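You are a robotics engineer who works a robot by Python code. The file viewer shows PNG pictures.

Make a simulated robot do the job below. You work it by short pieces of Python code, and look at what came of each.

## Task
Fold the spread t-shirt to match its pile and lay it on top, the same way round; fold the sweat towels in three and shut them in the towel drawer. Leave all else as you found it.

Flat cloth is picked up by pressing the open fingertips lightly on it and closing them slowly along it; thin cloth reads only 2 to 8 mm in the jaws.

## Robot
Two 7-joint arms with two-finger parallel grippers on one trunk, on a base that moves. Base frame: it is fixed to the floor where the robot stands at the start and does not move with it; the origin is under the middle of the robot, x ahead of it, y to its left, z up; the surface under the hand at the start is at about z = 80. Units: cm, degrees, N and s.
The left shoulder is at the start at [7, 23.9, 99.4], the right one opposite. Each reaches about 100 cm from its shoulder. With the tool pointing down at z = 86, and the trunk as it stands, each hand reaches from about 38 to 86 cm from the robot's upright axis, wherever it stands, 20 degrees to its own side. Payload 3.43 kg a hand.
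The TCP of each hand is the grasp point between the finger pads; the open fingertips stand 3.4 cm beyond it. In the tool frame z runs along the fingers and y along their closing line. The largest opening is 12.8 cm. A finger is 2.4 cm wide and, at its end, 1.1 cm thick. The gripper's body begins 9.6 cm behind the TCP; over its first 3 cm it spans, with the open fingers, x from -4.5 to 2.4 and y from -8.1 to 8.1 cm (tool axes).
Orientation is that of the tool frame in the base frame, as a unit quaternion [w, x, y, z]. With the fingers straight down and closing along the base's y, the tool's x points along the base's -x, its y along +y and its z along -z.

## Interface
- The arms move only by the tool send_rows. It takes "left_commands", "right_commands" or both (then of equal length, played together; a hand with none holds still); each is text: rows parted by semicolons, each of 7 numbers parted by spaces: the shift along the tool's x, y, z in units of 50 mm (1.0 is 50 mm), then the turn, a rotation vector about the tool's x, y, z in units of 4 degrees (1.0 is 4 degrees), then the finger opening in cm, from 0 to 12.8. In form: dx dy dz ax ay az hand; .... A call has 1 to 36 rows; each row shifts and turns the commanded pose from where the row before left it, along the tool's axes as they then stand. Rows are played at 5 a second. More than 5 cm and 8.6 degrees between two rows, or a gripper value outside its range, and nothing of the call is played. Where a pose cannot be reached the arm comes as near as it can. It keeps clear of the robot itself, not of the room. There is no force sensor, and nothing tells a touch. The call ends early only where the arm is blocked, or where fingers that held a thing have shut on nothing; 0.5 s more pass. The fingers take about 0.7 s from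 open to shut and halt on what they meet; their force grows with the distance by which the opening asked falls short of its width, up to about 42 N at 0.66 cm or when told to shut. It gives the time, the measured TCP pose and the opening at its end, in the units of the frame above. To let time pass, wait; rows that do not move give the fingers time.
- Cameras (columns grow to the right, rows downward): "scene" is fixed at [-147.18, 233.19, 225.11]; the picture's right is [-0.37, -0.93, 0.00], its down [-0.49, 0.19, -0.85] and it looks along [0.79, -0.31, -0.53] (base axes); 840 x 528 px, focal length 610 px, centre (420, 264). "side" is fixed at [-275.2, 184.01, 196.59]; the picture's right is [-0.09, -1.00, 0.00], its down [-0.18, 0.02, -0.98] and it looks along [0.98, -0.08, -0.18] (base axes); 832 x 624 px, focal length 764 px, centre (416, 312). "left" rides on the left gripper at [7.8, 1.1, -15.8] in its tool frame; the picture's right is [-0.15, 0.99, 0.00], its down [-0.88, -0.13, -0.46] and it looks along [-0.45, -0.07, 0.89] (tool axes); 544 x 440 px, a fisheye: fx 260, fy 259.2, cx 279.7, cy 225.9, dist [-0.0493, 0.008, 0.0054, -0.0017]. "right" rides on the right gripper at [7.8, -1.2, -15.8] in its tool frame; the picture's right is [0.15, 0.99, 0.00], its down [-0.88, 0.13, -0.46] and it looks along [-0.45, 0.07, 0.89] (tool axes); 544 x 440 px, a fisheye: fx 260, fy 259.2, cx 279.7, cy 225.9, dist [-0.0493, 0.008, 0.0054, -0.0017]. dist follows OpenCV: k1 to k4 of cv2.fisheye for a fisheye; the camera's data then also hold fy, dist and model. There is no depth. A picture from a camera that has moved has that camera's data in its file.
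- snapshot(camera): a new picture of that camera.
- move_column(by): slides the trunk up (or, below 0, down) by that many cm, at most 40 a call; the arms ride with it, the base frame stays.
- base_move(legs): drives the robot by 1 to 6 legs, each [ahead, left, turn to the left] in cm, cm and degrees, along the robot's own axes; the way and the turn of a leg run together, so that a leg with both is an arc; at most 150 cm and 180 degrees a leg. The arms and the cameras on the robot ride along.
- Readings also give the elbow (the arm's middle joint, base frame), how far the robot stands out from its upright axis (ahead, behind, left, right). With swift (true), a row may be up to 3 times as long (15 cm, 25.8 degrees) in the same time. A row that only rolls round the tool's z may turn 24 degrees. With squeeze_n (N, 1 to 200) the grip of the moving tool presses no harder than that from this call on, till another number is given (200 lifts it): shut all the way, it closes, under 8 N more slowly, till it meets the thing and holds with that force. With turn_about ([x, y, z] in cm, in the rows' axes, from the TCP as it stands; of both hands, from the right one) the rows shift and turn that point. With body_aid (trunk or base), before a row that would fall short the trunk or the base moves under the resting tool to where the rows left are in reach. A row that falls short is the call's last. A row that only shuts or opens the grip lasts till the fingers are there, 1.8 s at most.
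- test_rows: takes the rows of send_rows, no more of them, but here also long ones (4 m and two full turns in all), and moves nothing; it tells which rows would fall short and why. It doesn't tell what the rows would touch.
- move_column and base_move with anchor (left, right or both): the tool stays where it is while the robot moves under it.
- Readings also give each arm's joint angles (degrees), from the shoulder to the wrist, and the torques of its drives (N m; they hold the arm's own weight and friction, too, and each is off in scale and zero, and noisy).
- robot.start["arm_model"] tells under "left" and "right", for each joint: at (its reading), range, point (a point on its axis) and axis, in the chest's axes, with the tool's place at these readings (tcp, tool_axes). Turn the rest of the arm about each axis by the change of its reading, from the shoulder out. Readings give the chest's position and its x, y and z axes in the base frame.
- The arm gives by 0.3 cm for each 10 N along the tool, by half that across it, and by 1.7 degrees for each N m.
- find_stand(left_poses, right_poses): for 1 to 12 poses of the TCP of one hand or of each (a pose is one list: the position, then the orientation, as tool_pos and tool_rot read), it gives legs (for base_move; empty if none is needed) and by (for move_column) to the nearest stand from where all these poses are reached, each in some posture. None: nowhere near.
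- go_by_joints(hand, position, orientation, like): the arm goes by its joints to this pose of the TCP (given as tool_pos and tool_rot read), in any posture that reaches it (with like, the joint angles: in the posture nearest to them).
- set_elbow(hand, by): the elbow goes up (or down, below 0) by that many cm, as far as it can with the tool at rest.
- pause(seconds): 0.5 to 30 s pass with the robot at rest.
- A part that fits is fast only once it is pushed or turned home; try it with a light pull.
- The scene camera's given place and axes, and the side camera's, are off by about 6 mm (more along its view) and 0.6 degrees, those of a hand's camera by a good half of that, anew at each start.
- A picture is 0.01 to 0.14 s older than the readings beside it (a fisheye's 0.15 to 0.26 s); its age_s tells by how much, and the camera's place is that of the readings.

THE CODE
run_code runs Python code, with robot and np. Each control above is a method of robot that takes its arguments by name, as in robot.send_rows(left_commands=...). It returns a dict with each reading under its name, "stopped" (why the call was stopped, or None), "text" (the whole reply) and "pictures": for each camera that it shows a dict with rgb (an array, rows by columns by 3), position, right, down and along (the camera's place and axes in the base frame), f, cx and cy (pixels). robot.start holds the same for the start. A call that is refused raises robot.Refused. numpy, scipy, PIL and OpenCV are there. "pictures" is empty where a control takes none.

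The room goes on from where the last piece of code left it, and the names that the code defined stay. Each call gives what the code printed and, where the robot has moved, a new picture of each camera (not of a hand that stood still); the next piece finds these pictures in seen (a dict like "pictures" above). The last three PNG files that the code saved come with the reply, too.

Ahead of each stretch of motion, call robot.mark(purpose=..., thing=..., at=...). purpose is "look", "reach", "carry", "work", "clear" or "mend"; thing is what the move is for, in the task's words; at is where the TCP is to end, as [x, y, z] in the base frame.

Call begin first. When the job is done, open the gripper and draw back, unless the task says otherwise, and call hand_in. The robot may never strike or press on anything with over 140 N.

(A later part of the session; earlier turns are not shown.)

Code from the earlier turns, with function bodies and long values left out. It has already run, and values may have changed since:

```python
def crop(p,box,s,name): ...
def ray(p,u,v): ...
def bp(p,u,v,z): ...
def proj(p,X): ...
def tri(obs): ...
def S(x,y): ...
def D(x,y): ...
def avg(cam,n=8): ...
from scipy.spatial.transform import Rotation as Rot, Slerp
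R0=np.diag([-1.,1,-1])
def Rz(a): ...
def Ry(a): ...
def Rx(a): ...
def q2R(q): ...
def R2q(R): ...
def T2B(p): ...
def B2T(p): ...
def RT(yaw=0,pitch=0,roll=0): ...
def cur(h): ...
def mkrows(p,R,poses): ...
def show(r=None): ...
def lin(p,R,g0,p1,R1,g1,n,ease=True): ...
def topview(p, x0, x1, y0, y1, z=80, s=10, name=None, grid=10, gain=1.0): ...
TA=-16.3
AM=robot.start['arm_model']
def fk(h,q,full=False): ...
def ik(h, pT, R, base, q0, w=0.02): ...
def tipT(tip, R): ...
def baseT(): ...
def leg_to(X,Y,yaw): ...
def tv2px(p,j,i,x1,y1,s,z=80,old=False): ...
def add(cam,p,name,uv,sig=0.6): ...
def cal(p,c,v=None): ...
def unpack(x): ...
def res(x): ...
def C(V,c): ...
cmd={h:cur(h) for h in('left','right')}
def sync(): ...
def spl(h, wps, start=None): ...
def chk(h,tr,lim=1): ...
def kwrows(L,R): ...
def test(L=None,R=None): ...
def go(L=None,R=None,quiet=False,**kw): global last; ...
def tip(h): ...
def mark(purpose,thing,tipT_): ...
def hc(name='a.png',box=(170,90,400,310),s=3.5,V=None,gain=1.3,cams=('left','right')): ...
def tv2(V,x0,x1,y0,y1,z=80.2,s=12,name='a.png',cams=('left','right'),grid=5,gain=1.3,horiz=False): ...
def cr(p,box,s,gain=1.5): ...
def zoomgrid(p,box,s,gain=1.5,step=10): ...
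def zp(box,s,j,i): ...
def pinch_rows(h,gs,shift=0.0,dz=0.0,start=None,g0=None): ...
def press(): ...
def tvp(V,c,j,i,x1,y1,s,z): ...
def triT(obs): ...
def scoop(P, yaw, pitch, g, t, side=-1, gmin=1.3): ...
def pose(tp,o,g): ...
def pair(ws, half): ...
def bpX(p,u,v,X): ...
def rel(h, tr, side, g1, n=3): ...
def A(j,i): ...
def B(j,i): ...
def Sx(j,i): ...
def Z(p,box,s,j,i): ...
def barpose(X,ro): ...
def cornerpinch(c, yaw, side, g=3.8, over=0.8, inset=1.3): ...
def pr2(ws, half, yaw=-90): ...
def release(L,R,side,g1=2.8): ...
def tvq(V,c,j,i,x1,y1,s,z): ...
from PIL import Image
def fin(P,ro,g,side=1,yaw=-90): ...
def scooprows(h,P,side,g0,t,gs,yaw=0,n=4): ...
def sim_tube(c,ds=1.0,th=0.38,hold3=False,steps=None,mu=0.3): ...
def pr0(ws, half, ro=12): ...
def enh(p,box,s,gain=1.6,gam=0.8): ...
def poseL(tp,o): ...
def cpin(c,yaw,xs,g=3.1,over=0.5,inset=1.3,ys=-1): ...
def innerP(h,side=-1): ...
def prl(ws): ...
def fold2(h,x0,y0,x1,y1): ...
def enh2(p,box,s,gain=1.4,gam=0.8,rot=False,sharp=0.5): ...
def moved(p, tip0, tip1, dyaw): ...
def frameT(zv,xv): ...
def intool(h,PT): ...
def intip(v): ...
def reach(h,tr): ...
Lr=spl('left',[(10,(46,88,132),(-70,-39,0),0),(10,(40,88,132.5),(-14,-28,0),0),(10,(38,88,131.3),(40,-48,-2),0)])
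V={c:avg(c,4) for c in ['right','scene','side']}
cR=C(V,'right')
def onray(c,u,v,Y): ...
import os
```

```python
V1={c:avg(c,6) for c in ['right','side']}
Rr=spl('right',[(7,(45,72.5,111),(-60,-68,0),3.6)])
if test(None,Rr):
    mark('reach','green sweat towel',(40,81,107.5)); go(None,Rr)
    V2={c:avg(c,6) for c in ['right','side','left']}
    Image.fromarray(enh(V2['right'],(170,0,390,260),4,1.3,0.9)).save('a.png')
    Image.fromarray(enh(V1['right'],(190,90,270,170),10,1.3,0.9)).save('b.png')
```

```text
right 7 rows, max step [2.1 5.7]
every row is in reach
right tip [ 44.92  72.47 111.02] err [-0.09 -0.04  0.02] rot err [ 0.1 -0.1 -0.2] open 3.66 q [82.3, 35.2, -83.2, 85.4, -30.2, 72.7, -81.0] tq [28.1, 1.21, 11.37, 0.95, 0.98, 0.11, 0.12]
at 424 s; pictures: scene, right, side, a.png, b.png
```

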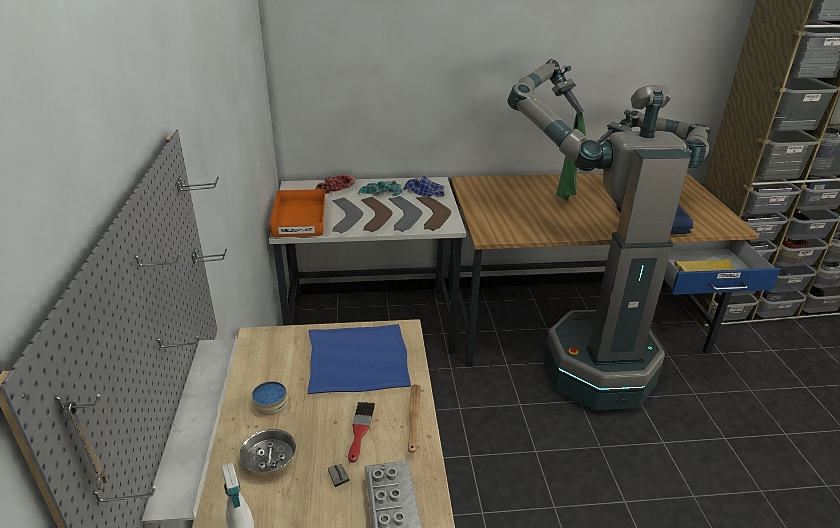

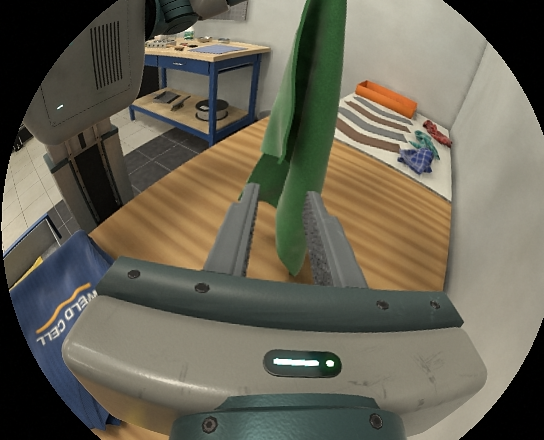

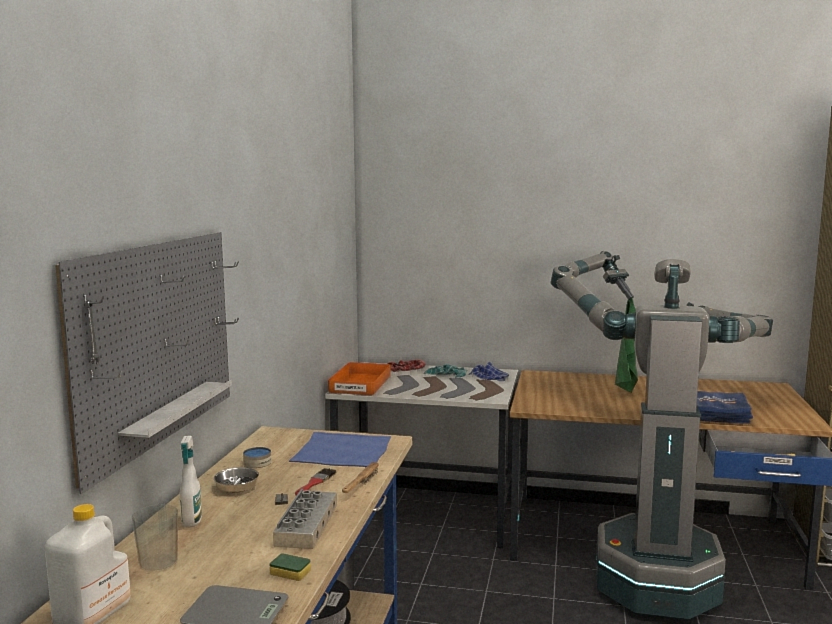

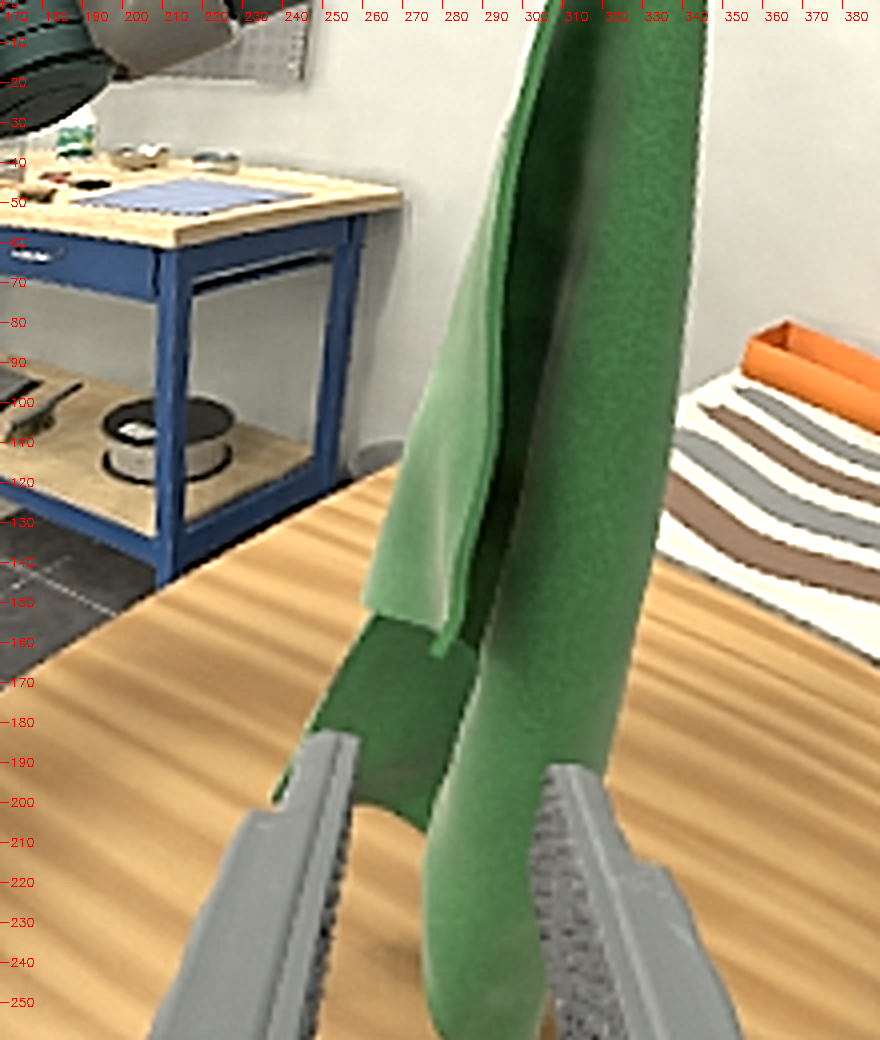

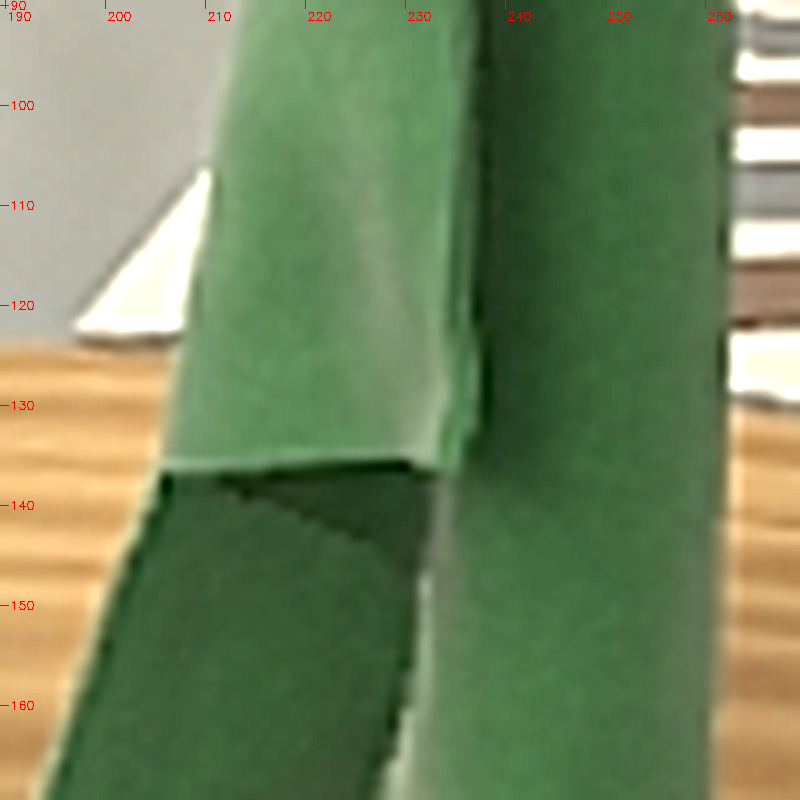

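```python
c1=C(V1,'right');c2=C(V2,'right')
Image.fromarray(enh(V2['right'],(245,110,325,190),10,1.3,0.9)).save('a.png')
P1,r=triT([(c1,234.3,136.3),(c2,278.6,163)]);print(P1,r,np.linalg.norm(P1-tip('left')),intool('right',P1))
print('bend',triT([(c1,229.5,135.3),(c2,278.5,156.3)]))
# short edge points by epipolar search
edge1=[(234.3,136.3),(236,127),(235.3,120),(235.5,100),(235,85),(232.5,65),(231.5,45),(233,20)]
edge2=np.array([(278.6,163),(282.5,155),(285,140),(289.5,125),(292.3,110),(292.5,90),(293,70),(295.5,45),(300,25),(306,5)])
ee=np.array([np.interp(np.linspace(0,9,200),range(10),edge2[:,k]) for k in(0,1)]).T
for u,v in edge1:
    res=[triT([(c1,u,v),(c2,a,b)]) for a,b in ee]; i=np.argmin([tri([(c1,u,v),(c2,a,b)])[1][0] for a,b in ee]); print((u,v),ee[i].round(0),res[i],intool('right',res[i][0]))
e2=np.array([np.interp(np.linspace(0,3,100),range(4),np.array([(278.6,163),(278.5,156.3),(270,154),(260,151)])[:,k]) for k in(0,1)]).T
for u,v in[(229.5,135.3),(224,135.6),(218,136),(212,136.4),(206,136.4)]:
    i=np.argmin([tri([(c1,u,v),(c2,a,b)])[1][0] for a,b in e2]); X=triT([(c1,u,v),(c2,*e2[i])]); print((u,v),e2[i].round(0),X,intool('right',X[0]))
```

```text
[ 39.8  80.9 107.8] [0. 0.] 24.75028776195962 [ 0.7  -0.27 10.35]
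bend (array([ 38.6,  83.1, 106.9]), array([0.14, 0.14]))
(234.3, 136.3) [279. 163.] (array([ 39.8,  80.9, 107.8]), array([0., 0.])) [ 0.7  -0.27 10.35]
(236, 127) [283. 152.] (array([ 39.9,  81.4, 109.2]), array([0.01, 0.01])) [ 2.14  0.07 10.18]
(235.3, 120) [285. 143.] (array([ 39.6,  81.9, 110.1]), array([0., 0.])) [ 3.2   0.06 10.39]
(235.5, 100) [291. 117.] (array([ 39.2,  83.2, 113. ]), array([0.01, 0.01])) [ 6.38  0.36 10.54]
(235, 85) [292.  98.] (array([ 39. ,  83.2, 115.4]), array([0., 0.])) [8.64 0.19 9.73]
(232.5, 65) [293.  71.] (array([ 38.3,  83.5, 118.5]), array([0., 0.])) [11.75 -0.26  9.14]
(231.5, 45) [296.  44.] (array([ 37.7,  84.1, 121.6]), array([0.01, 0.01])) [14.93 -0.48  8.74]
(233, 20) [304.  11.] (array([ 37.2,  85.6, 125.6]), array([0.01, 0.01])) [19.22 -0.16  8.68]
(229.5, 135.3) [279. 159.] (array([ 38.7,  82.9, 106.9]), array([0., 0.])) [ 0.72 -0.23 12.8 ]
(224, 135.6) [276. 156.] (array([ 37.5,  84.5, 105.9]), array([0., 0.])) [ 0.53 -0.48 15.02]
(218, 136) [270. 154.] (array([ 36.5,  84.4, 105.8]), array([0., 0.])) [ 0.6  -1.39 15.44]
(212, 136.4) [264. 152.] (array([ 35.4,  84.5, 105.6]), array([0., 0.])) [ 0.65 -2.3  16.1 ]
(206, 136.4) [260. 151.] (array([ 34.1,  85.5, 104.9]), array([0.13, 0.13])) [ 0.57 -2.93 17.76]
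at 424 s; pictures: a.png
```

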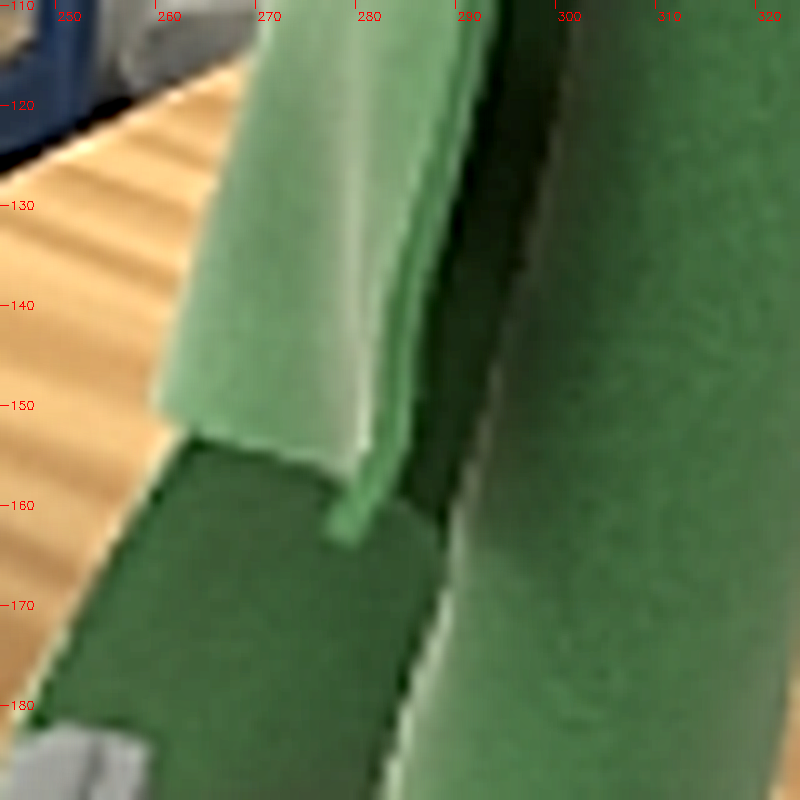

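```python
for a,b in[((232,146),(289.5,165)),((262,118),(334,135)),((238,118),(298,135))]:
    X=triT([(c1,*a),(c2,*b)]);print(X,intool('right',X[0]))
p0,Rm=cmd['right']
tp=lambda x,y,z: B2T(p0+Rm@np.array([x,y,z+3.4]))
print(tp(2.0,-0.1,12.1),tp(1.6,-0.1,6))
Rr=spl('right',[(4,tp(1.7,-0.1,6.5),(-60,-68,0),2.8),(6,tp(2.0,-0.1,12.1),(-60,-68,0),2.6)])
test(None,Rr)
```

```text
(array([ 38.1,  88.1, 102.3]), array([0.31, 0.31])) [-1.75  1.83 18.99]
(array([ 42.7,  91.3, 108. ]), array([0.86, 0.86])) [ 3.71  7.42 17.32]
(array([ 39.2,  86.5, 108.9]), array([0.29, 0.29])) [ 3.65  2.   14.73]
[ 38.92932855  82.81471139 108.32162793] [ 41.83216062  77.78685875 110.23585461]
right 10 rows, max step [2. 0.]
every row is in reach
at 424 s; pictures: scene, side
```

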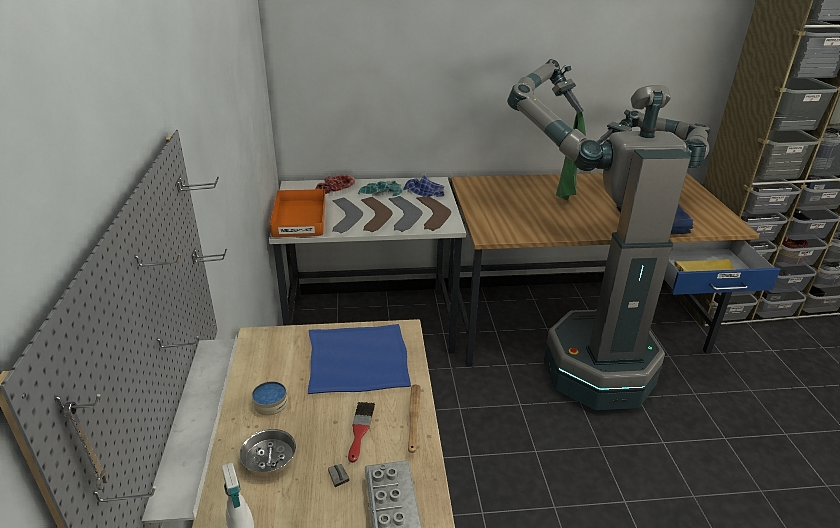

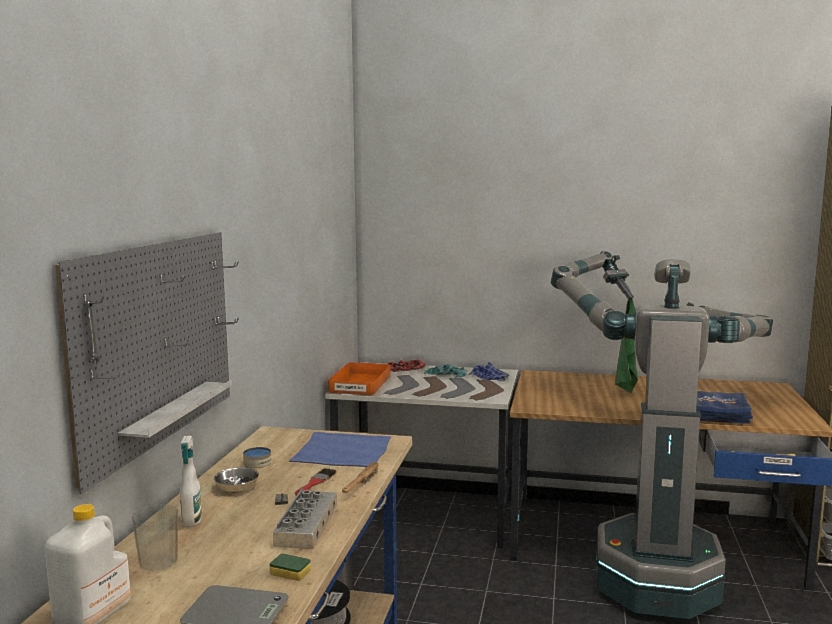

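```python
mark('reach','green sweat towel',tp(2.0,-0.1,12.1)); go(None,Rr)
V3={c:avg(c,4) for c in ['right']}
im=enh(V3['right'],(220,120,340,270),6,1.3,0.9)
Image.fromarray(im).save('a.png')
print(proj(C(V3,'right'),T2B(P1)))
```

```text
right tip [ 38.83  82.8  108.37] err [-0.08 -0.01  0.04] rot err [ 0.1 -0.   0.3] open 2.76 q [80.6, 28.7, -86.2, 95.8, -34.9, 57.0, -74.8] tq [26.89, 0.84, 11.44, 1.64, 0.7, -0.14, 0.15]
[276.94151516 225.8653471 ]
at 426 s; pictures: scene, right, side, a.png
```

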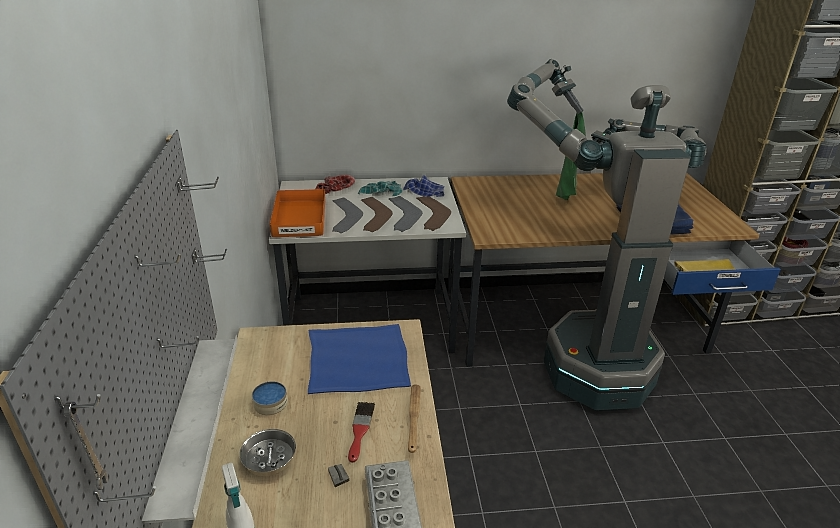

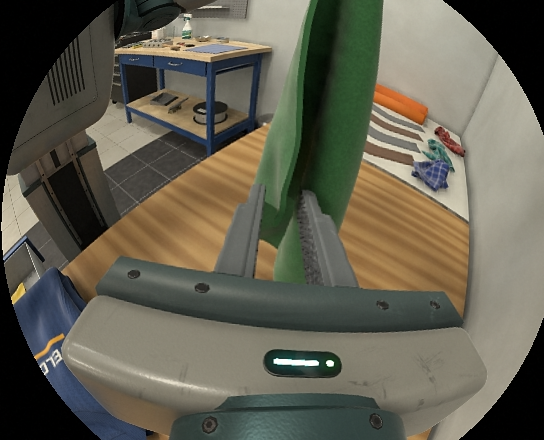

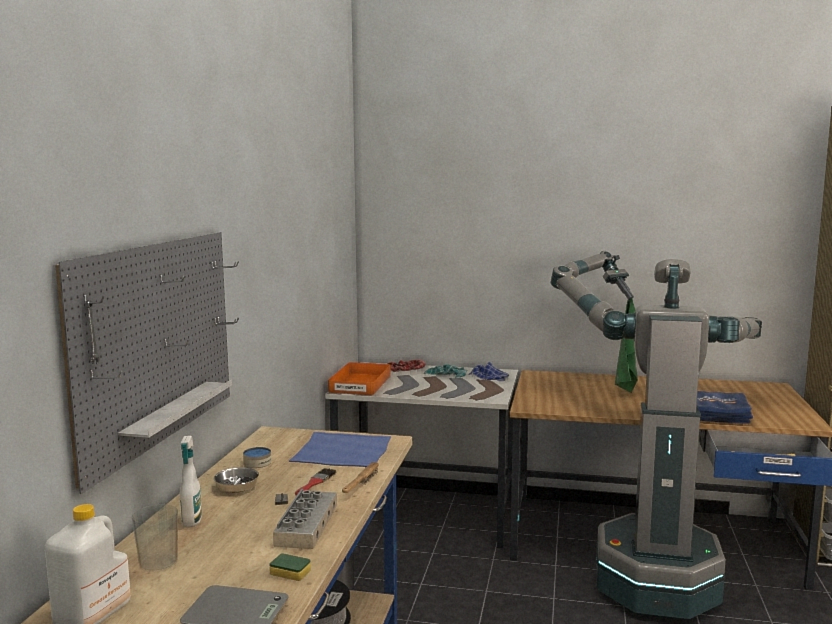

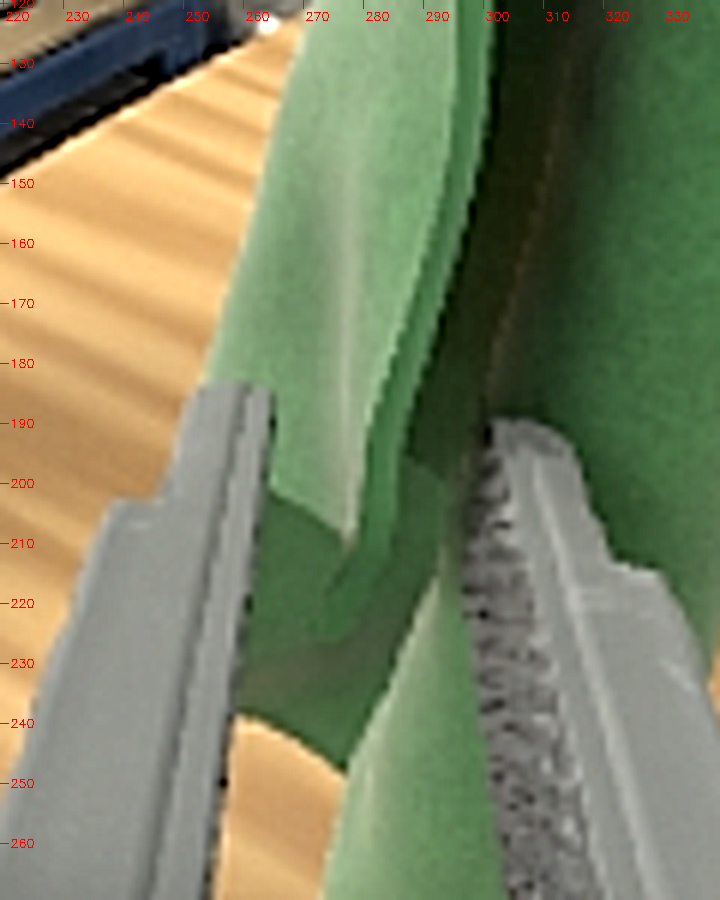

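```python
p0,Rm=cmd['right']
go(None,[(p0,Rm,g) for g in(1.8,1.1,0,0)])
```

```text
right tip [ 38.88  82.83 108.39] err [-0.04  0.02  0.07] rot err [ 0.  -0.1  0.3] open 0.34 q [80.7, 28.7, -86.2, 95.9, -35.1, 57.0, -74.8] tq [27.35, 1.18, 11.16, 1.4, 0.7, -0.11, 0.11]
at 433 s; pictures: scene, right, side
```

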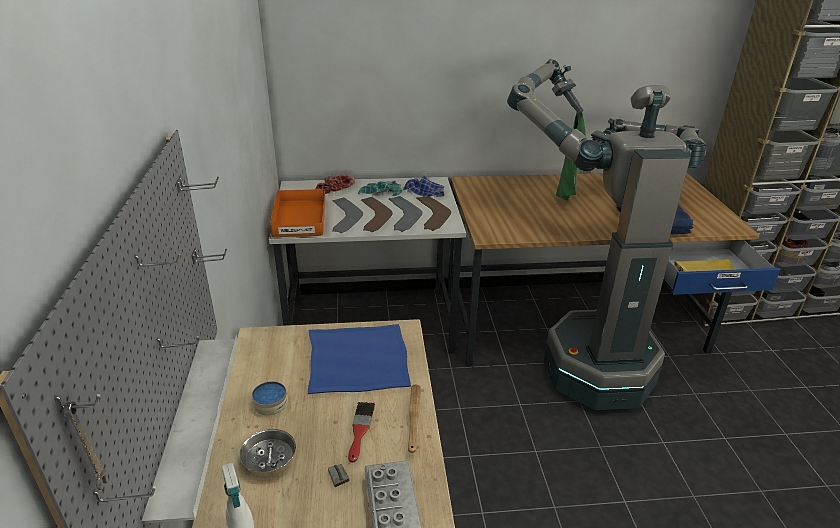

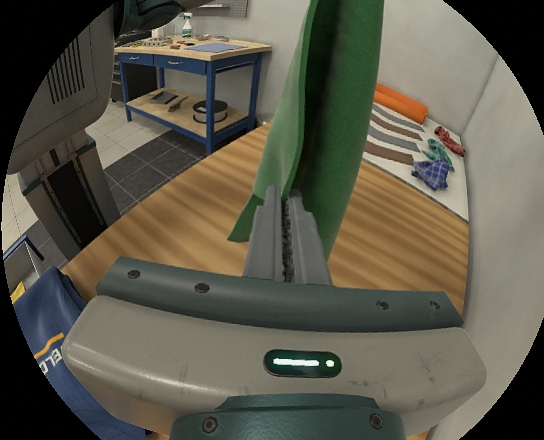

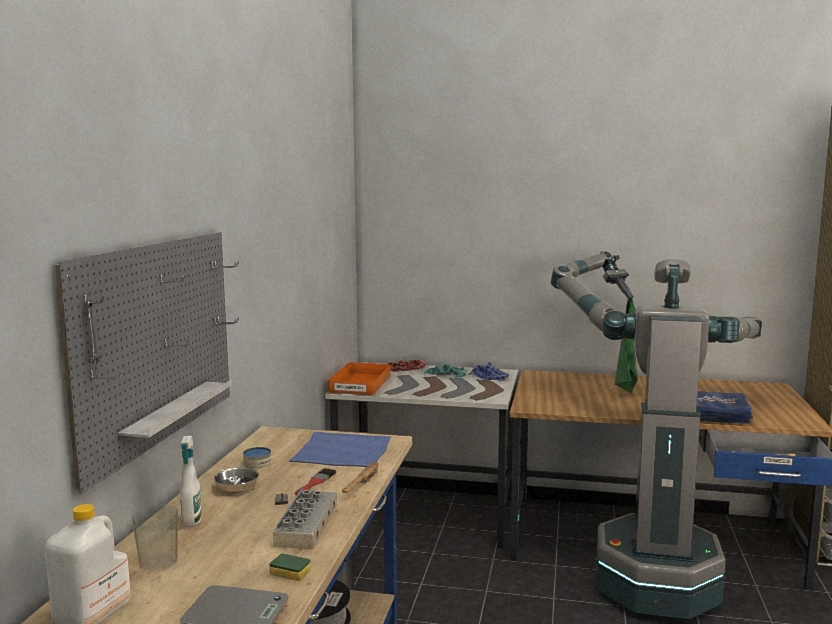

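```python
def RL(th,p): return Rz(TA)@Ry(-th)@Rz(90)@Ry(p)@R0     # left hand, fingers tilted inward by p, leaned toward +X by th
def RR_(th,p): return Rz(TA)@Ry(-th)@Rz(-90)@Ry(p)@R0
print(np.round(Rz(-TA)@RL(20,40),2), np.allclose(RR_(20,0),RT(-90,0,20)), np.allclose(RL(0,40),RT(90,-40,0)))
YC=84.0;half=11.5
def poseR(tp,R,g): return (T2B(tp)-3.4*R[:,2],R,g)
def seqs(YC,dX):
    W=[((48,YC,128),0,50,10),((49+dX,YC,129),18,50,0),((51.3+dX,YC,125),20,50,0),((47.5+dX,YC,121),18,50,0),((34+dX,YC,107),9,48,0),((20+dX,YC,93.5),0,45,0),((24.8+dX,YC,88.3),-16,42,0),((32+dX,YC,82.4),-36,42,0),((36.5+dX,YC,84.6),-36,42,0),((44+dX,YC,88),-10,10,0),((48.6+dX,YC,80.3),8,0,0),((43+dX,YC,85.5),2,0,0),((36+dX,YC,89.6),18,0,0),((28+dX,YC,87),34,0,0),((22.8+dX,YC,83),42,0,0),((19+dX,YC,83.3),32,0,0),((20+dX,YC,90),20,0,0)]
    L=[poseR((c[0],c[1]+half,c[2]),RL(th,pl),0) for c,th,pl,pr in W];R=[poseR((c[0],c[1]-half,c[2]),RR_(th,pr),0) for c,th,pl,pr in W]
    L+=[pose((28+dX,YC+10.3,z),(y,0,-12),0) for z,y in((90,45),(88,0),(81,0),(104,0))];R+=[pose((28+dX,YC-10.3,z),(y,0,12),0) for z,y in((90,-45),(88,0),(81,0),(104,0))]
    return L,R
for YC_,dX in[(84,13),(84,9),(87,11)]:
    L,R=seqs(YC_,dX); print(YC_,dX,robot.test_rows(**kwrows(L,R))['text'])
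```

```text
[[-0.22 -0.94  0.26]
 [-0.77  0.   -0.64]
 [ 0.6  -0.34 -0.72]] True True
84 13 left hand would fall short: row 15, 16, 17, 18 (row 15: joint 4, 7 at its end (1 is at the shoulder); short by 2.4 cm and 3.0 degrees; another posture of the arm reaches the last pose; with body_aid the robot looks for a place from which the rows are in reach)
84 9 left hand would fall short: row 14, 15, 16, 17, 18 (row 14: joint 4, 7 at its end (1 is at the shoulder); short by 1.4 cm and 2.0 degrees; another posture of the arm reaches the last pose; with body_aid the robot looks for a place from which the rows are in reach)
87 11 left hand would fall short: row 15, 16, 17, 18 (row 15: joint 4, 7 at its end (1 is at the shoulder); short by 6.4 cm and 7.0 degrees; another posture of the arm reaches the last pose; with body_aid the robot looks for a place from which the rows are in reach)
at 433 s; pictures: scene, side
```

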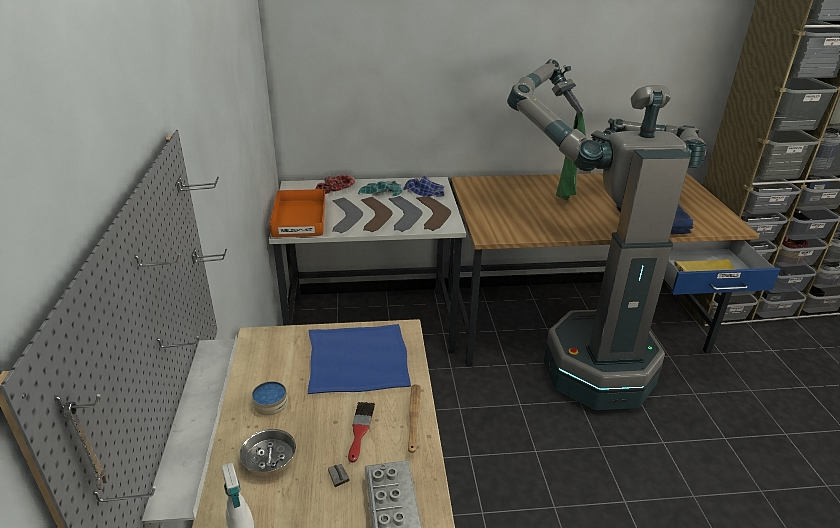

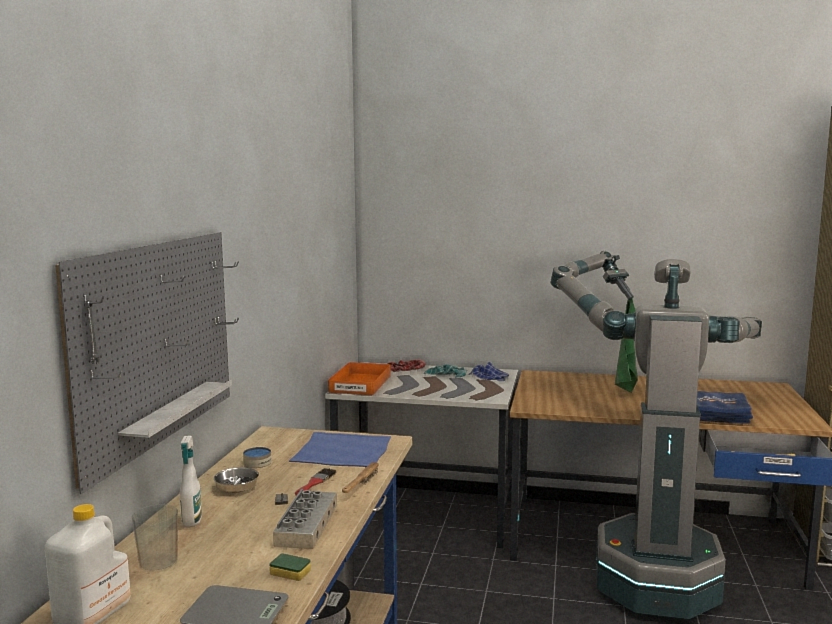

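```python
for YC_,dX in[(84,15),(82,14),(82,16),(83,17)]:
    L,R=seqs(YC_,dX); print(YC_,dX,robot.test_rows(**kwrows(L,R))['text'])
def seqs2(YC,dX):
    L,R=seqs(YC,dX)
    tpos=lambda e:B2T(e[0]+3.4*e[1][:,2])
    L2=L[:9]+[pose(tpos(L[9]),(0,0,0),0)]+[poseR(tpos(L[i]),R[i][1],0) for i in range(10,17)]+[pose(tpos(L[17]),(-45,0,-12),0)]+L[18:]
    return L2,R
for YC_,dX in[(84,13),(84,11)]:
    L,R=seqs2(YC_,dX); print('b',YC_,dX,robot.test_rows(**kwrows(L,R))['text'])
print(AM['left']['range'],AM['right']['range'])
```

```text
84 15 left hand would fall short: row 16, 17, 18 (row 16: joint 4 at its end (1 is at the shoulder); short by 2.2 cm and 6.0 degrees; another posture of the arm reaches the last pose; with body_aid the robot looks for a place from which the rows are in reach)
right hand would fall short: row 9 (row 9: the arm is stretched; short by 0.3 cm and 0.0 degrees; another posture of the arm reaches the last pose; with body_aid the robot looks for a place from which the rows are in reach)
82 14 left hand would fall short: row 16, 17, 18 (row 16: joint 4 at its end (1 is at the shoulder); short by 3.0 cm and 8.0 degrees; another posture of the arm reaches the last pose; with body_aid the robot looks for a place from which the rows are in reach)
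82 16 left hand would fall short: row 16, 17 (row 16: joint 4 at its end (1 is at the shoulder); short by 0.6 cm and 1.0 degrees; another posture of the arm reaches the last pose; with body_aid the robot looks for a place from which the rows are in reach)
right hand would fall short: row 9 (row 9: the arm is stretched; short by 0.8 cm and 0.0 degrees; another posture of the arm reaches the last pose; with body_aid the robot looks for a place from which the rows are in reach)
83 17 right hand would fall short: row 9, 10 (row 9: the arm is stretched; short by 2.4 cm and 0.0 degrees; another posture of the arm reaches the last pose; with body_aid the robot looks for a place from which the rows are in reach)
b 84 13 left hand would fall short: row 15, 16, 17, 18 (row 15: joint 4 at its end (1 is at the shoulder); short by 2.4 cm and 3.0 degrees; another posture of the arm reaches the last pose; with body_aid the robot looks for a place from which the rows are in reach)
b 84 11 left hand would fall short: row 15, 16, 17, 18 (row 15: joint 4 at its end (1 is at the shoulder); short by 6.3 cm and 7.0 degrees; another posture of the arm reaches the last pose; with body_aid the robot looks for a place from which the rows are in reach)
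[[-66.0, 170.0], [-23.0, 147.0], [-147.0, 147.0], [2.0, 144.0], [-164.0, 164.0], [-115.0, 115.0], [-172.0, 172.0]] [[-66.0, 170.0], [-23.0, 147.0], [-147.0, 147.0], [2.0, 144.0], [-164.0, 164.0], [-115.0, 115.0], [-172.0, 172.0]]
at 433 s; pictures: scene, side
```

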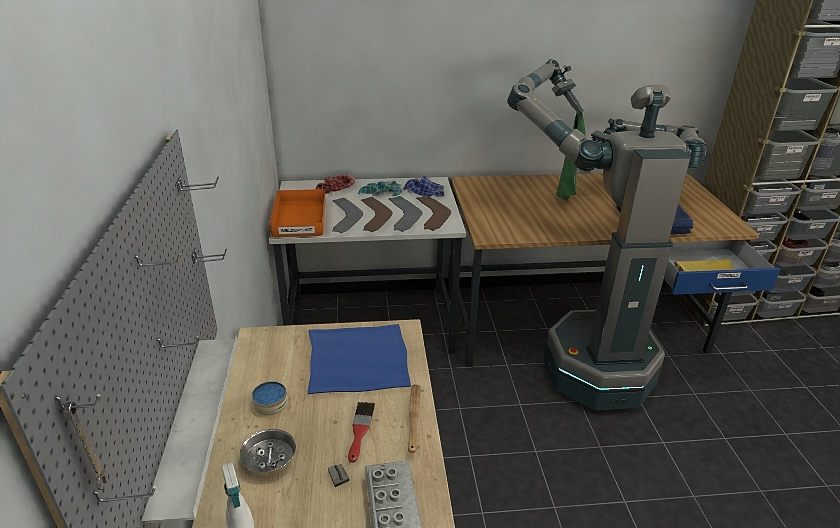

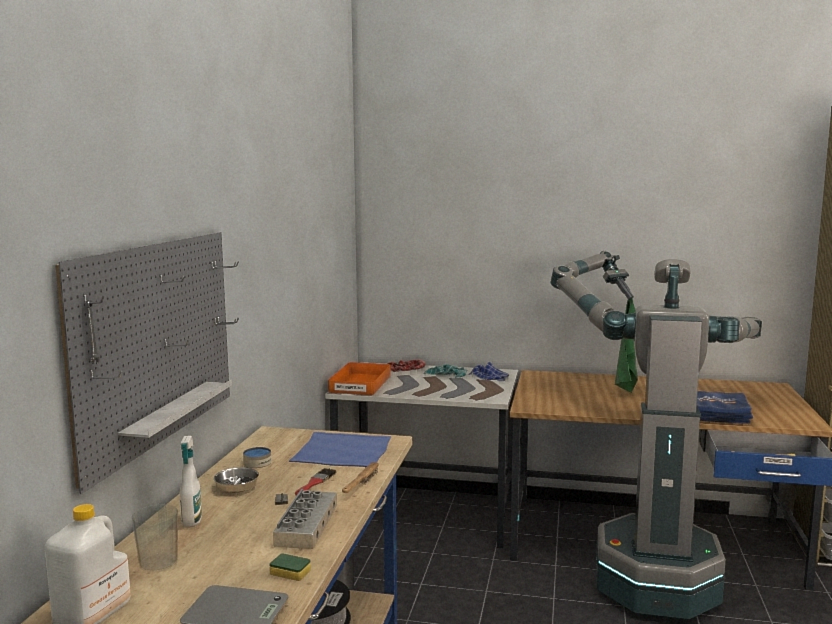

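```python
for YC_,dX in[(73.2,14),(73.2,16),(73.2,18)]:
    L,R=seqs(YC_,dX); print(YC_,dX,robot.test_rows(**kwrows(L,R))['text'])
    L,R=seqs2(YC_,dX); print('b',YC_,dX,robot.test_rows(**kwrows(L,R))['text'])
```

```text
73.2 14 left hand would fall short: row 17 (row 17: joint 4, 6, 7 at its end (1 is at the shoulder); short by 5.9 cm and 10.0 degrees; another posture of the arm reaches the last pose; with body_aid the robot looks for a place from which the rows are in reach)
b 73.2 14 every row is in reach
73.2 16 left hand would fall short: row 17 (row 17: joint 6, 7 at its end (1 is at the shoulder); short by 3.7 cm and 6.0 degrees; another posture of the arm reaches the last pose; with body_aid the robot looks for a place from which the rows are in reach)
b 73.2 16 every row is in reach
73.2 18 left hand would fall short: row 17 (row 17: joint 6, 7 at its end (1 is at the shoulder); short by 0.8 cm and 1.0 degrees; another posture of the arm reaches the last pose; with body_aid the robot looks for a place from which the rows are in reach)
right hand would fall short: row 9 (row 9: the arm is stretched; short by 0.9 cm and 0.0 degrees; another posture of the arm reaches the last pose; with body_aid the robot looks for a place from which the rows are in reach)
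b 73.2 18 right hand would fall short: row 9, 10 (row 9: the arm is stretched; short by 0.9 cm and 0.0 degrees; another posture of the arm reaches the last pose; with body_aid the robot looks for a place from which the rows are in reach)
at 433 s; pictures: scene, side
```

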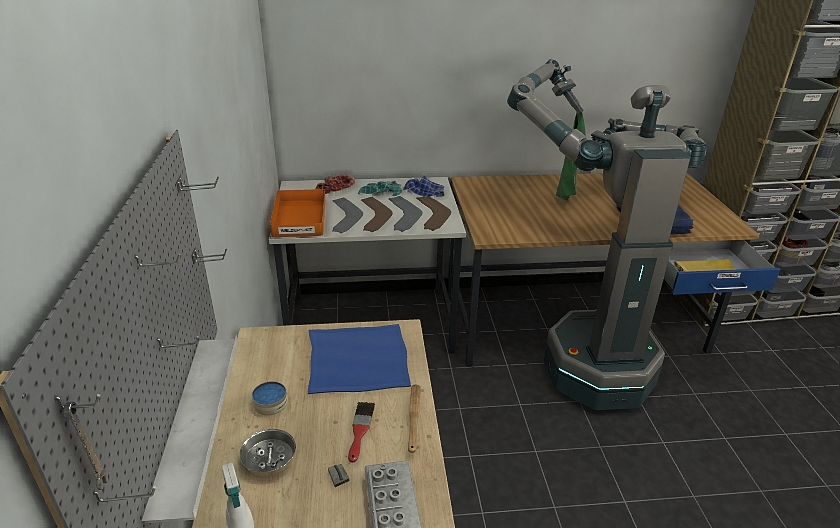

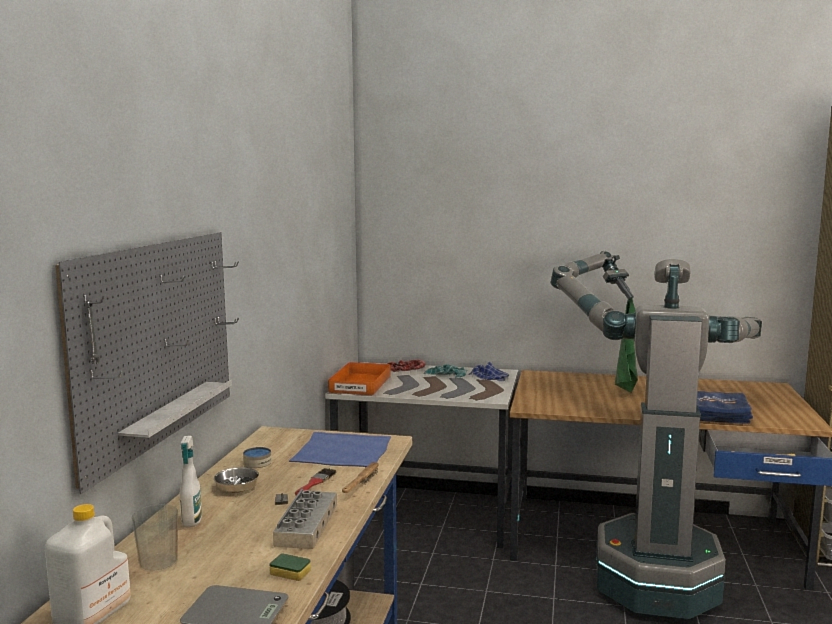

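```python
def tipc(h): p,R=cmd[h]; return B2T(p+3.4*R[:,2])
l0,r0=tipc('left'),tipc('right'); m0=(l0+r0)/2; d0=r0-l0; print(np.linalg.norm(d0))
m1=np.array([60,74.0,130.5]); d1=np.array([0,-23.0,0]); N=20
s=np.arange(1,N+1)/N; s=0.65*(3*s**2-2*s**3)+0.35*s
u0=d0/np.linalg.norm(d0);u1=d1/23;om=np.arccos(u0@u1)
RLs=Slerp([0,1],Rot.from_matrix([cmd['left'][1],RL(16,52)]))(s).as_matrix()
RRs=Slerp([0,1],Rot.from_matrix([cmd['right'][1],RR_(16,0)]))(s).as_matrix()
L=[];R=[]
for i,t in enumerate(s):
    u=(np.sin((1-t)*om)*u0+np.sin(t*om)*u1)/np.sin(om); ln=np.linalg.norm(d0)*(1-t)+23*t-0.8*np.sin(np.pi*t)
    l=l0+(m1-d1/2-l0)*t; l[2]+=1.0*np.sin(np.pi*t)
    L.append(poseR(l,RLs[i],0));R.append(poseR(l+u*ln,RRs[i],0))
print([B2T(e[0]+3.4*e[1][:,2]).round(0).tolist() for e in R[::3]])
if test(L,R):
    mark('work','green sweat towel',m1); go(L,R)
    V={c:avg(c,3) for c in ['scene','side','left','right']}
```

```text
23.57448732239781
[[39.0, 82.0, 109.0], [42.0, 78.0, 110.0], [45.0, 74.0, 114.0], [50.0, 69.0, 118.0], [54.0, 66.0, 123.0], [57.0, 63.0, 127.0], [60.0, 63.0, 130.0]]
left 20 rows, max step [1.3 3.3]
right 20 rows, max step [2.4 5.2]
every row is in reach
left tip [ 59.87  85.69 130.46] err [-0.12  0.2  -0.05] rot err [-0.2  0.2 -0. ] open 0.26 q [110.7, 44.1, -90.9, 80.9, 137.4, -63.3, 117.4] tq [26.53, -4.14, 9.16, -2.2, 0.19, 0.71, 0.02]
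right tip [ 59.95  62.58 130.6 ] err [-0.07  0.08  0.09] rot err [-0.2 -0.2  0.2] open 0.33 q [129.2, 18.9, -108.0, 74.1, -66.5, 86.5, -39.7] tq [27.01, 0.39, 8.0, -4.89, -0.77, 0.26, 0.17]
at 438 s; pictures: scene, right, left, side
```

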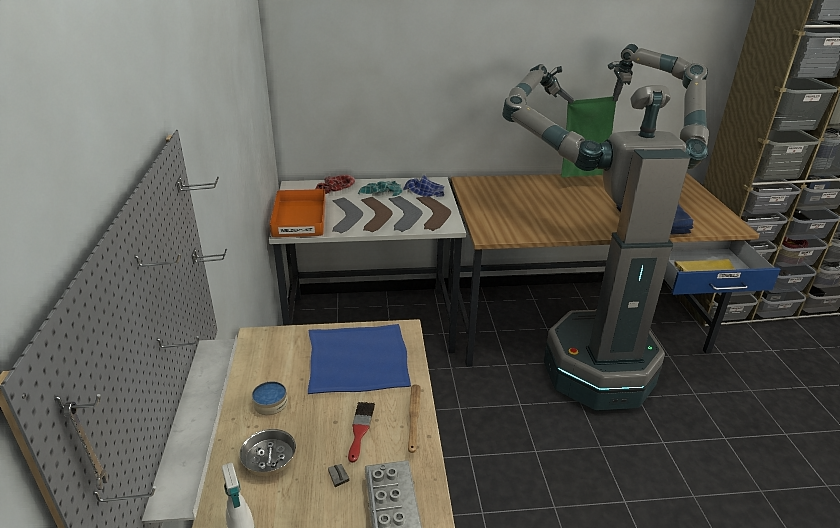

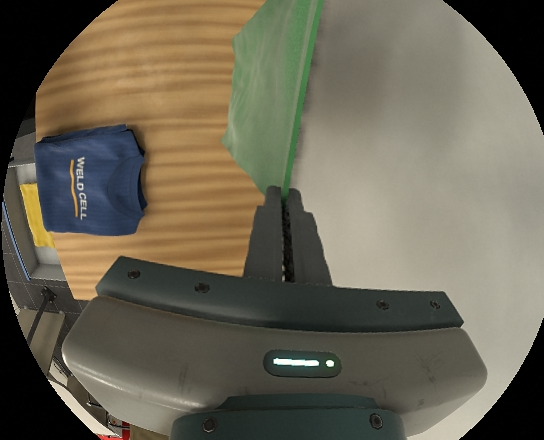

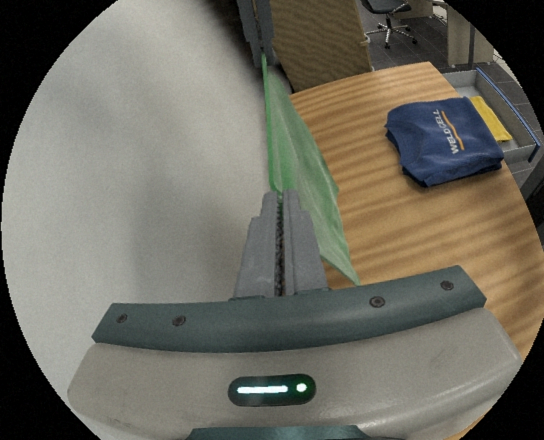

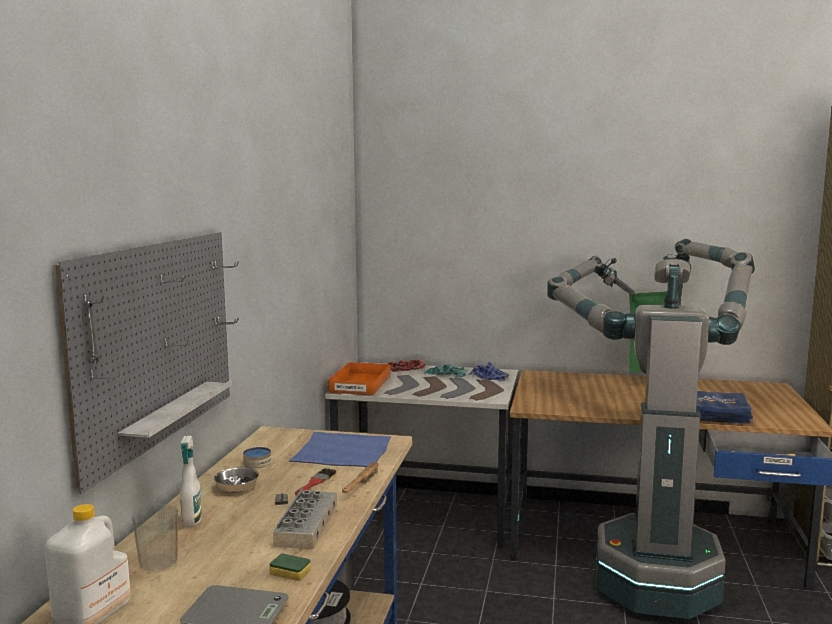

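```python
mark('carry','green sweat towel',(46,90.8,130.5))
last=robot.base_move(legs=[leg_to(-24.5,90,0)]); sync(); show()
print(tip('left'),tip('right'))
```

```text
left T [ 45.07 105.14 132.45] ypr [ 71.3 -49.6 -24.8] open 0.26 q [110.7, 44.1, -90.9, 80.9, 137.4, -63.3, 117.4] elbT [ 13. 141. 137.]
right T [ 45.04  79.35 133.82] ypr [-89.2   0.1  16.3] open 0.33 q [129.2, 19.0, -108.0, 74.2, -66.6, 86.5, -39.7] elbT [ 15.  55. 151.]
t 440.9 stopped None baseT [-25.   89.6] 0.0 chest z 125.32
[ 45.66670752 102.45083925 130.45124327] [ 45.99124409  79.35866458 130.55599469]
at 441 s; pictures: scene, right, left, side
```

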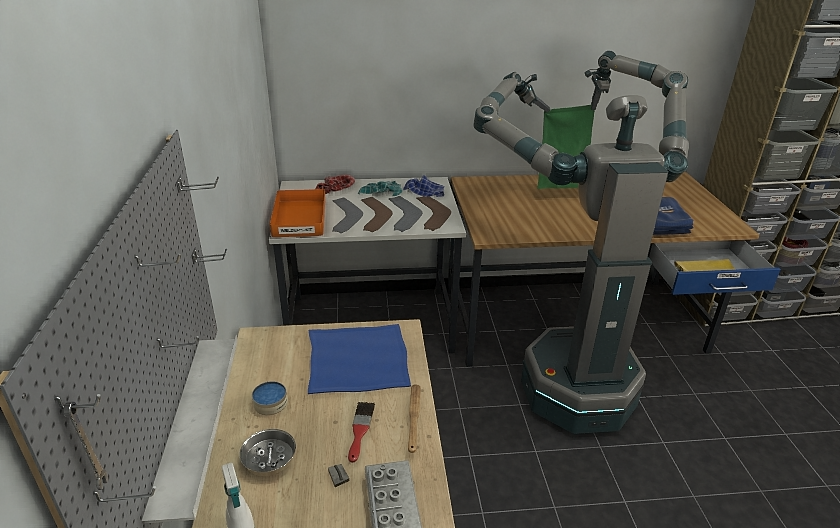

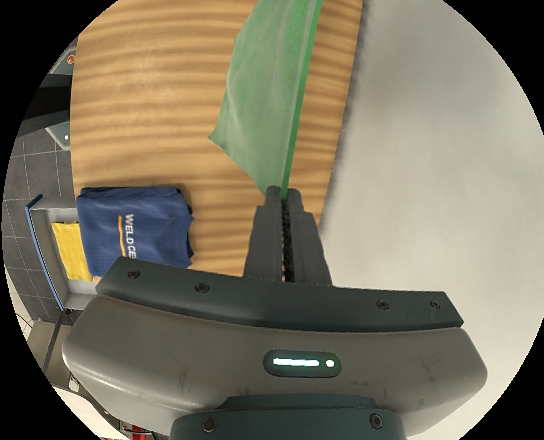

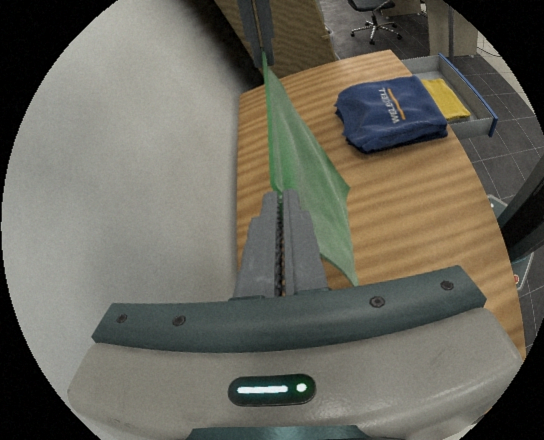

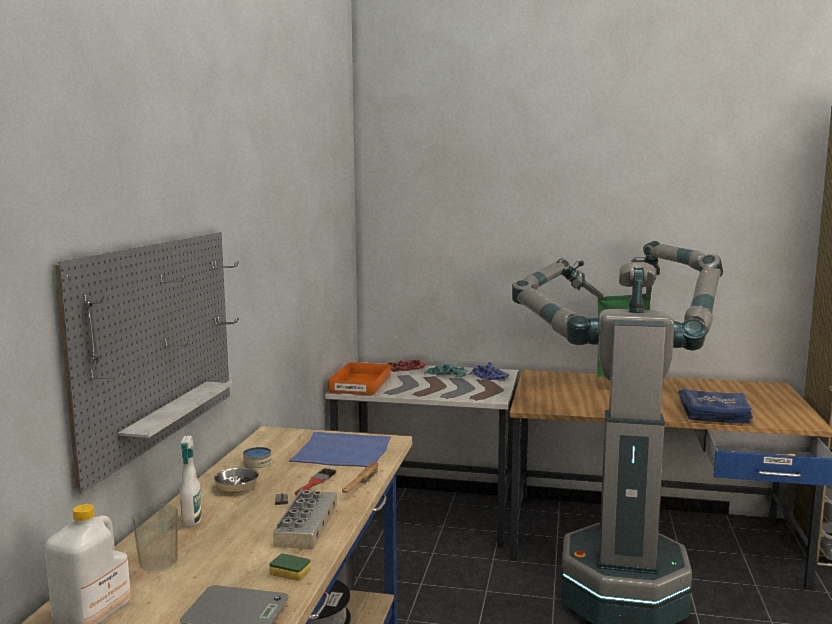

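```python
V={c:avg(c,5) for c in ['scene','side','left','right']}
Image.fromarray(np.hstack([enh(V['left'],(220,30,400,310),3,1.3,0.9),enh(V['right'],(180,0,360,280),3,1.3,0.9)])).save('a.png')
Image.fromarray(np.hstack([enh(V['scene'],(520,80,620,210),6,1.8,0.8),enh(V['side'],(580,275,680,405),6,1.8,0.8)])).save('b.png')
```

```text
at 445 s; pictures: a.png, b.png
```

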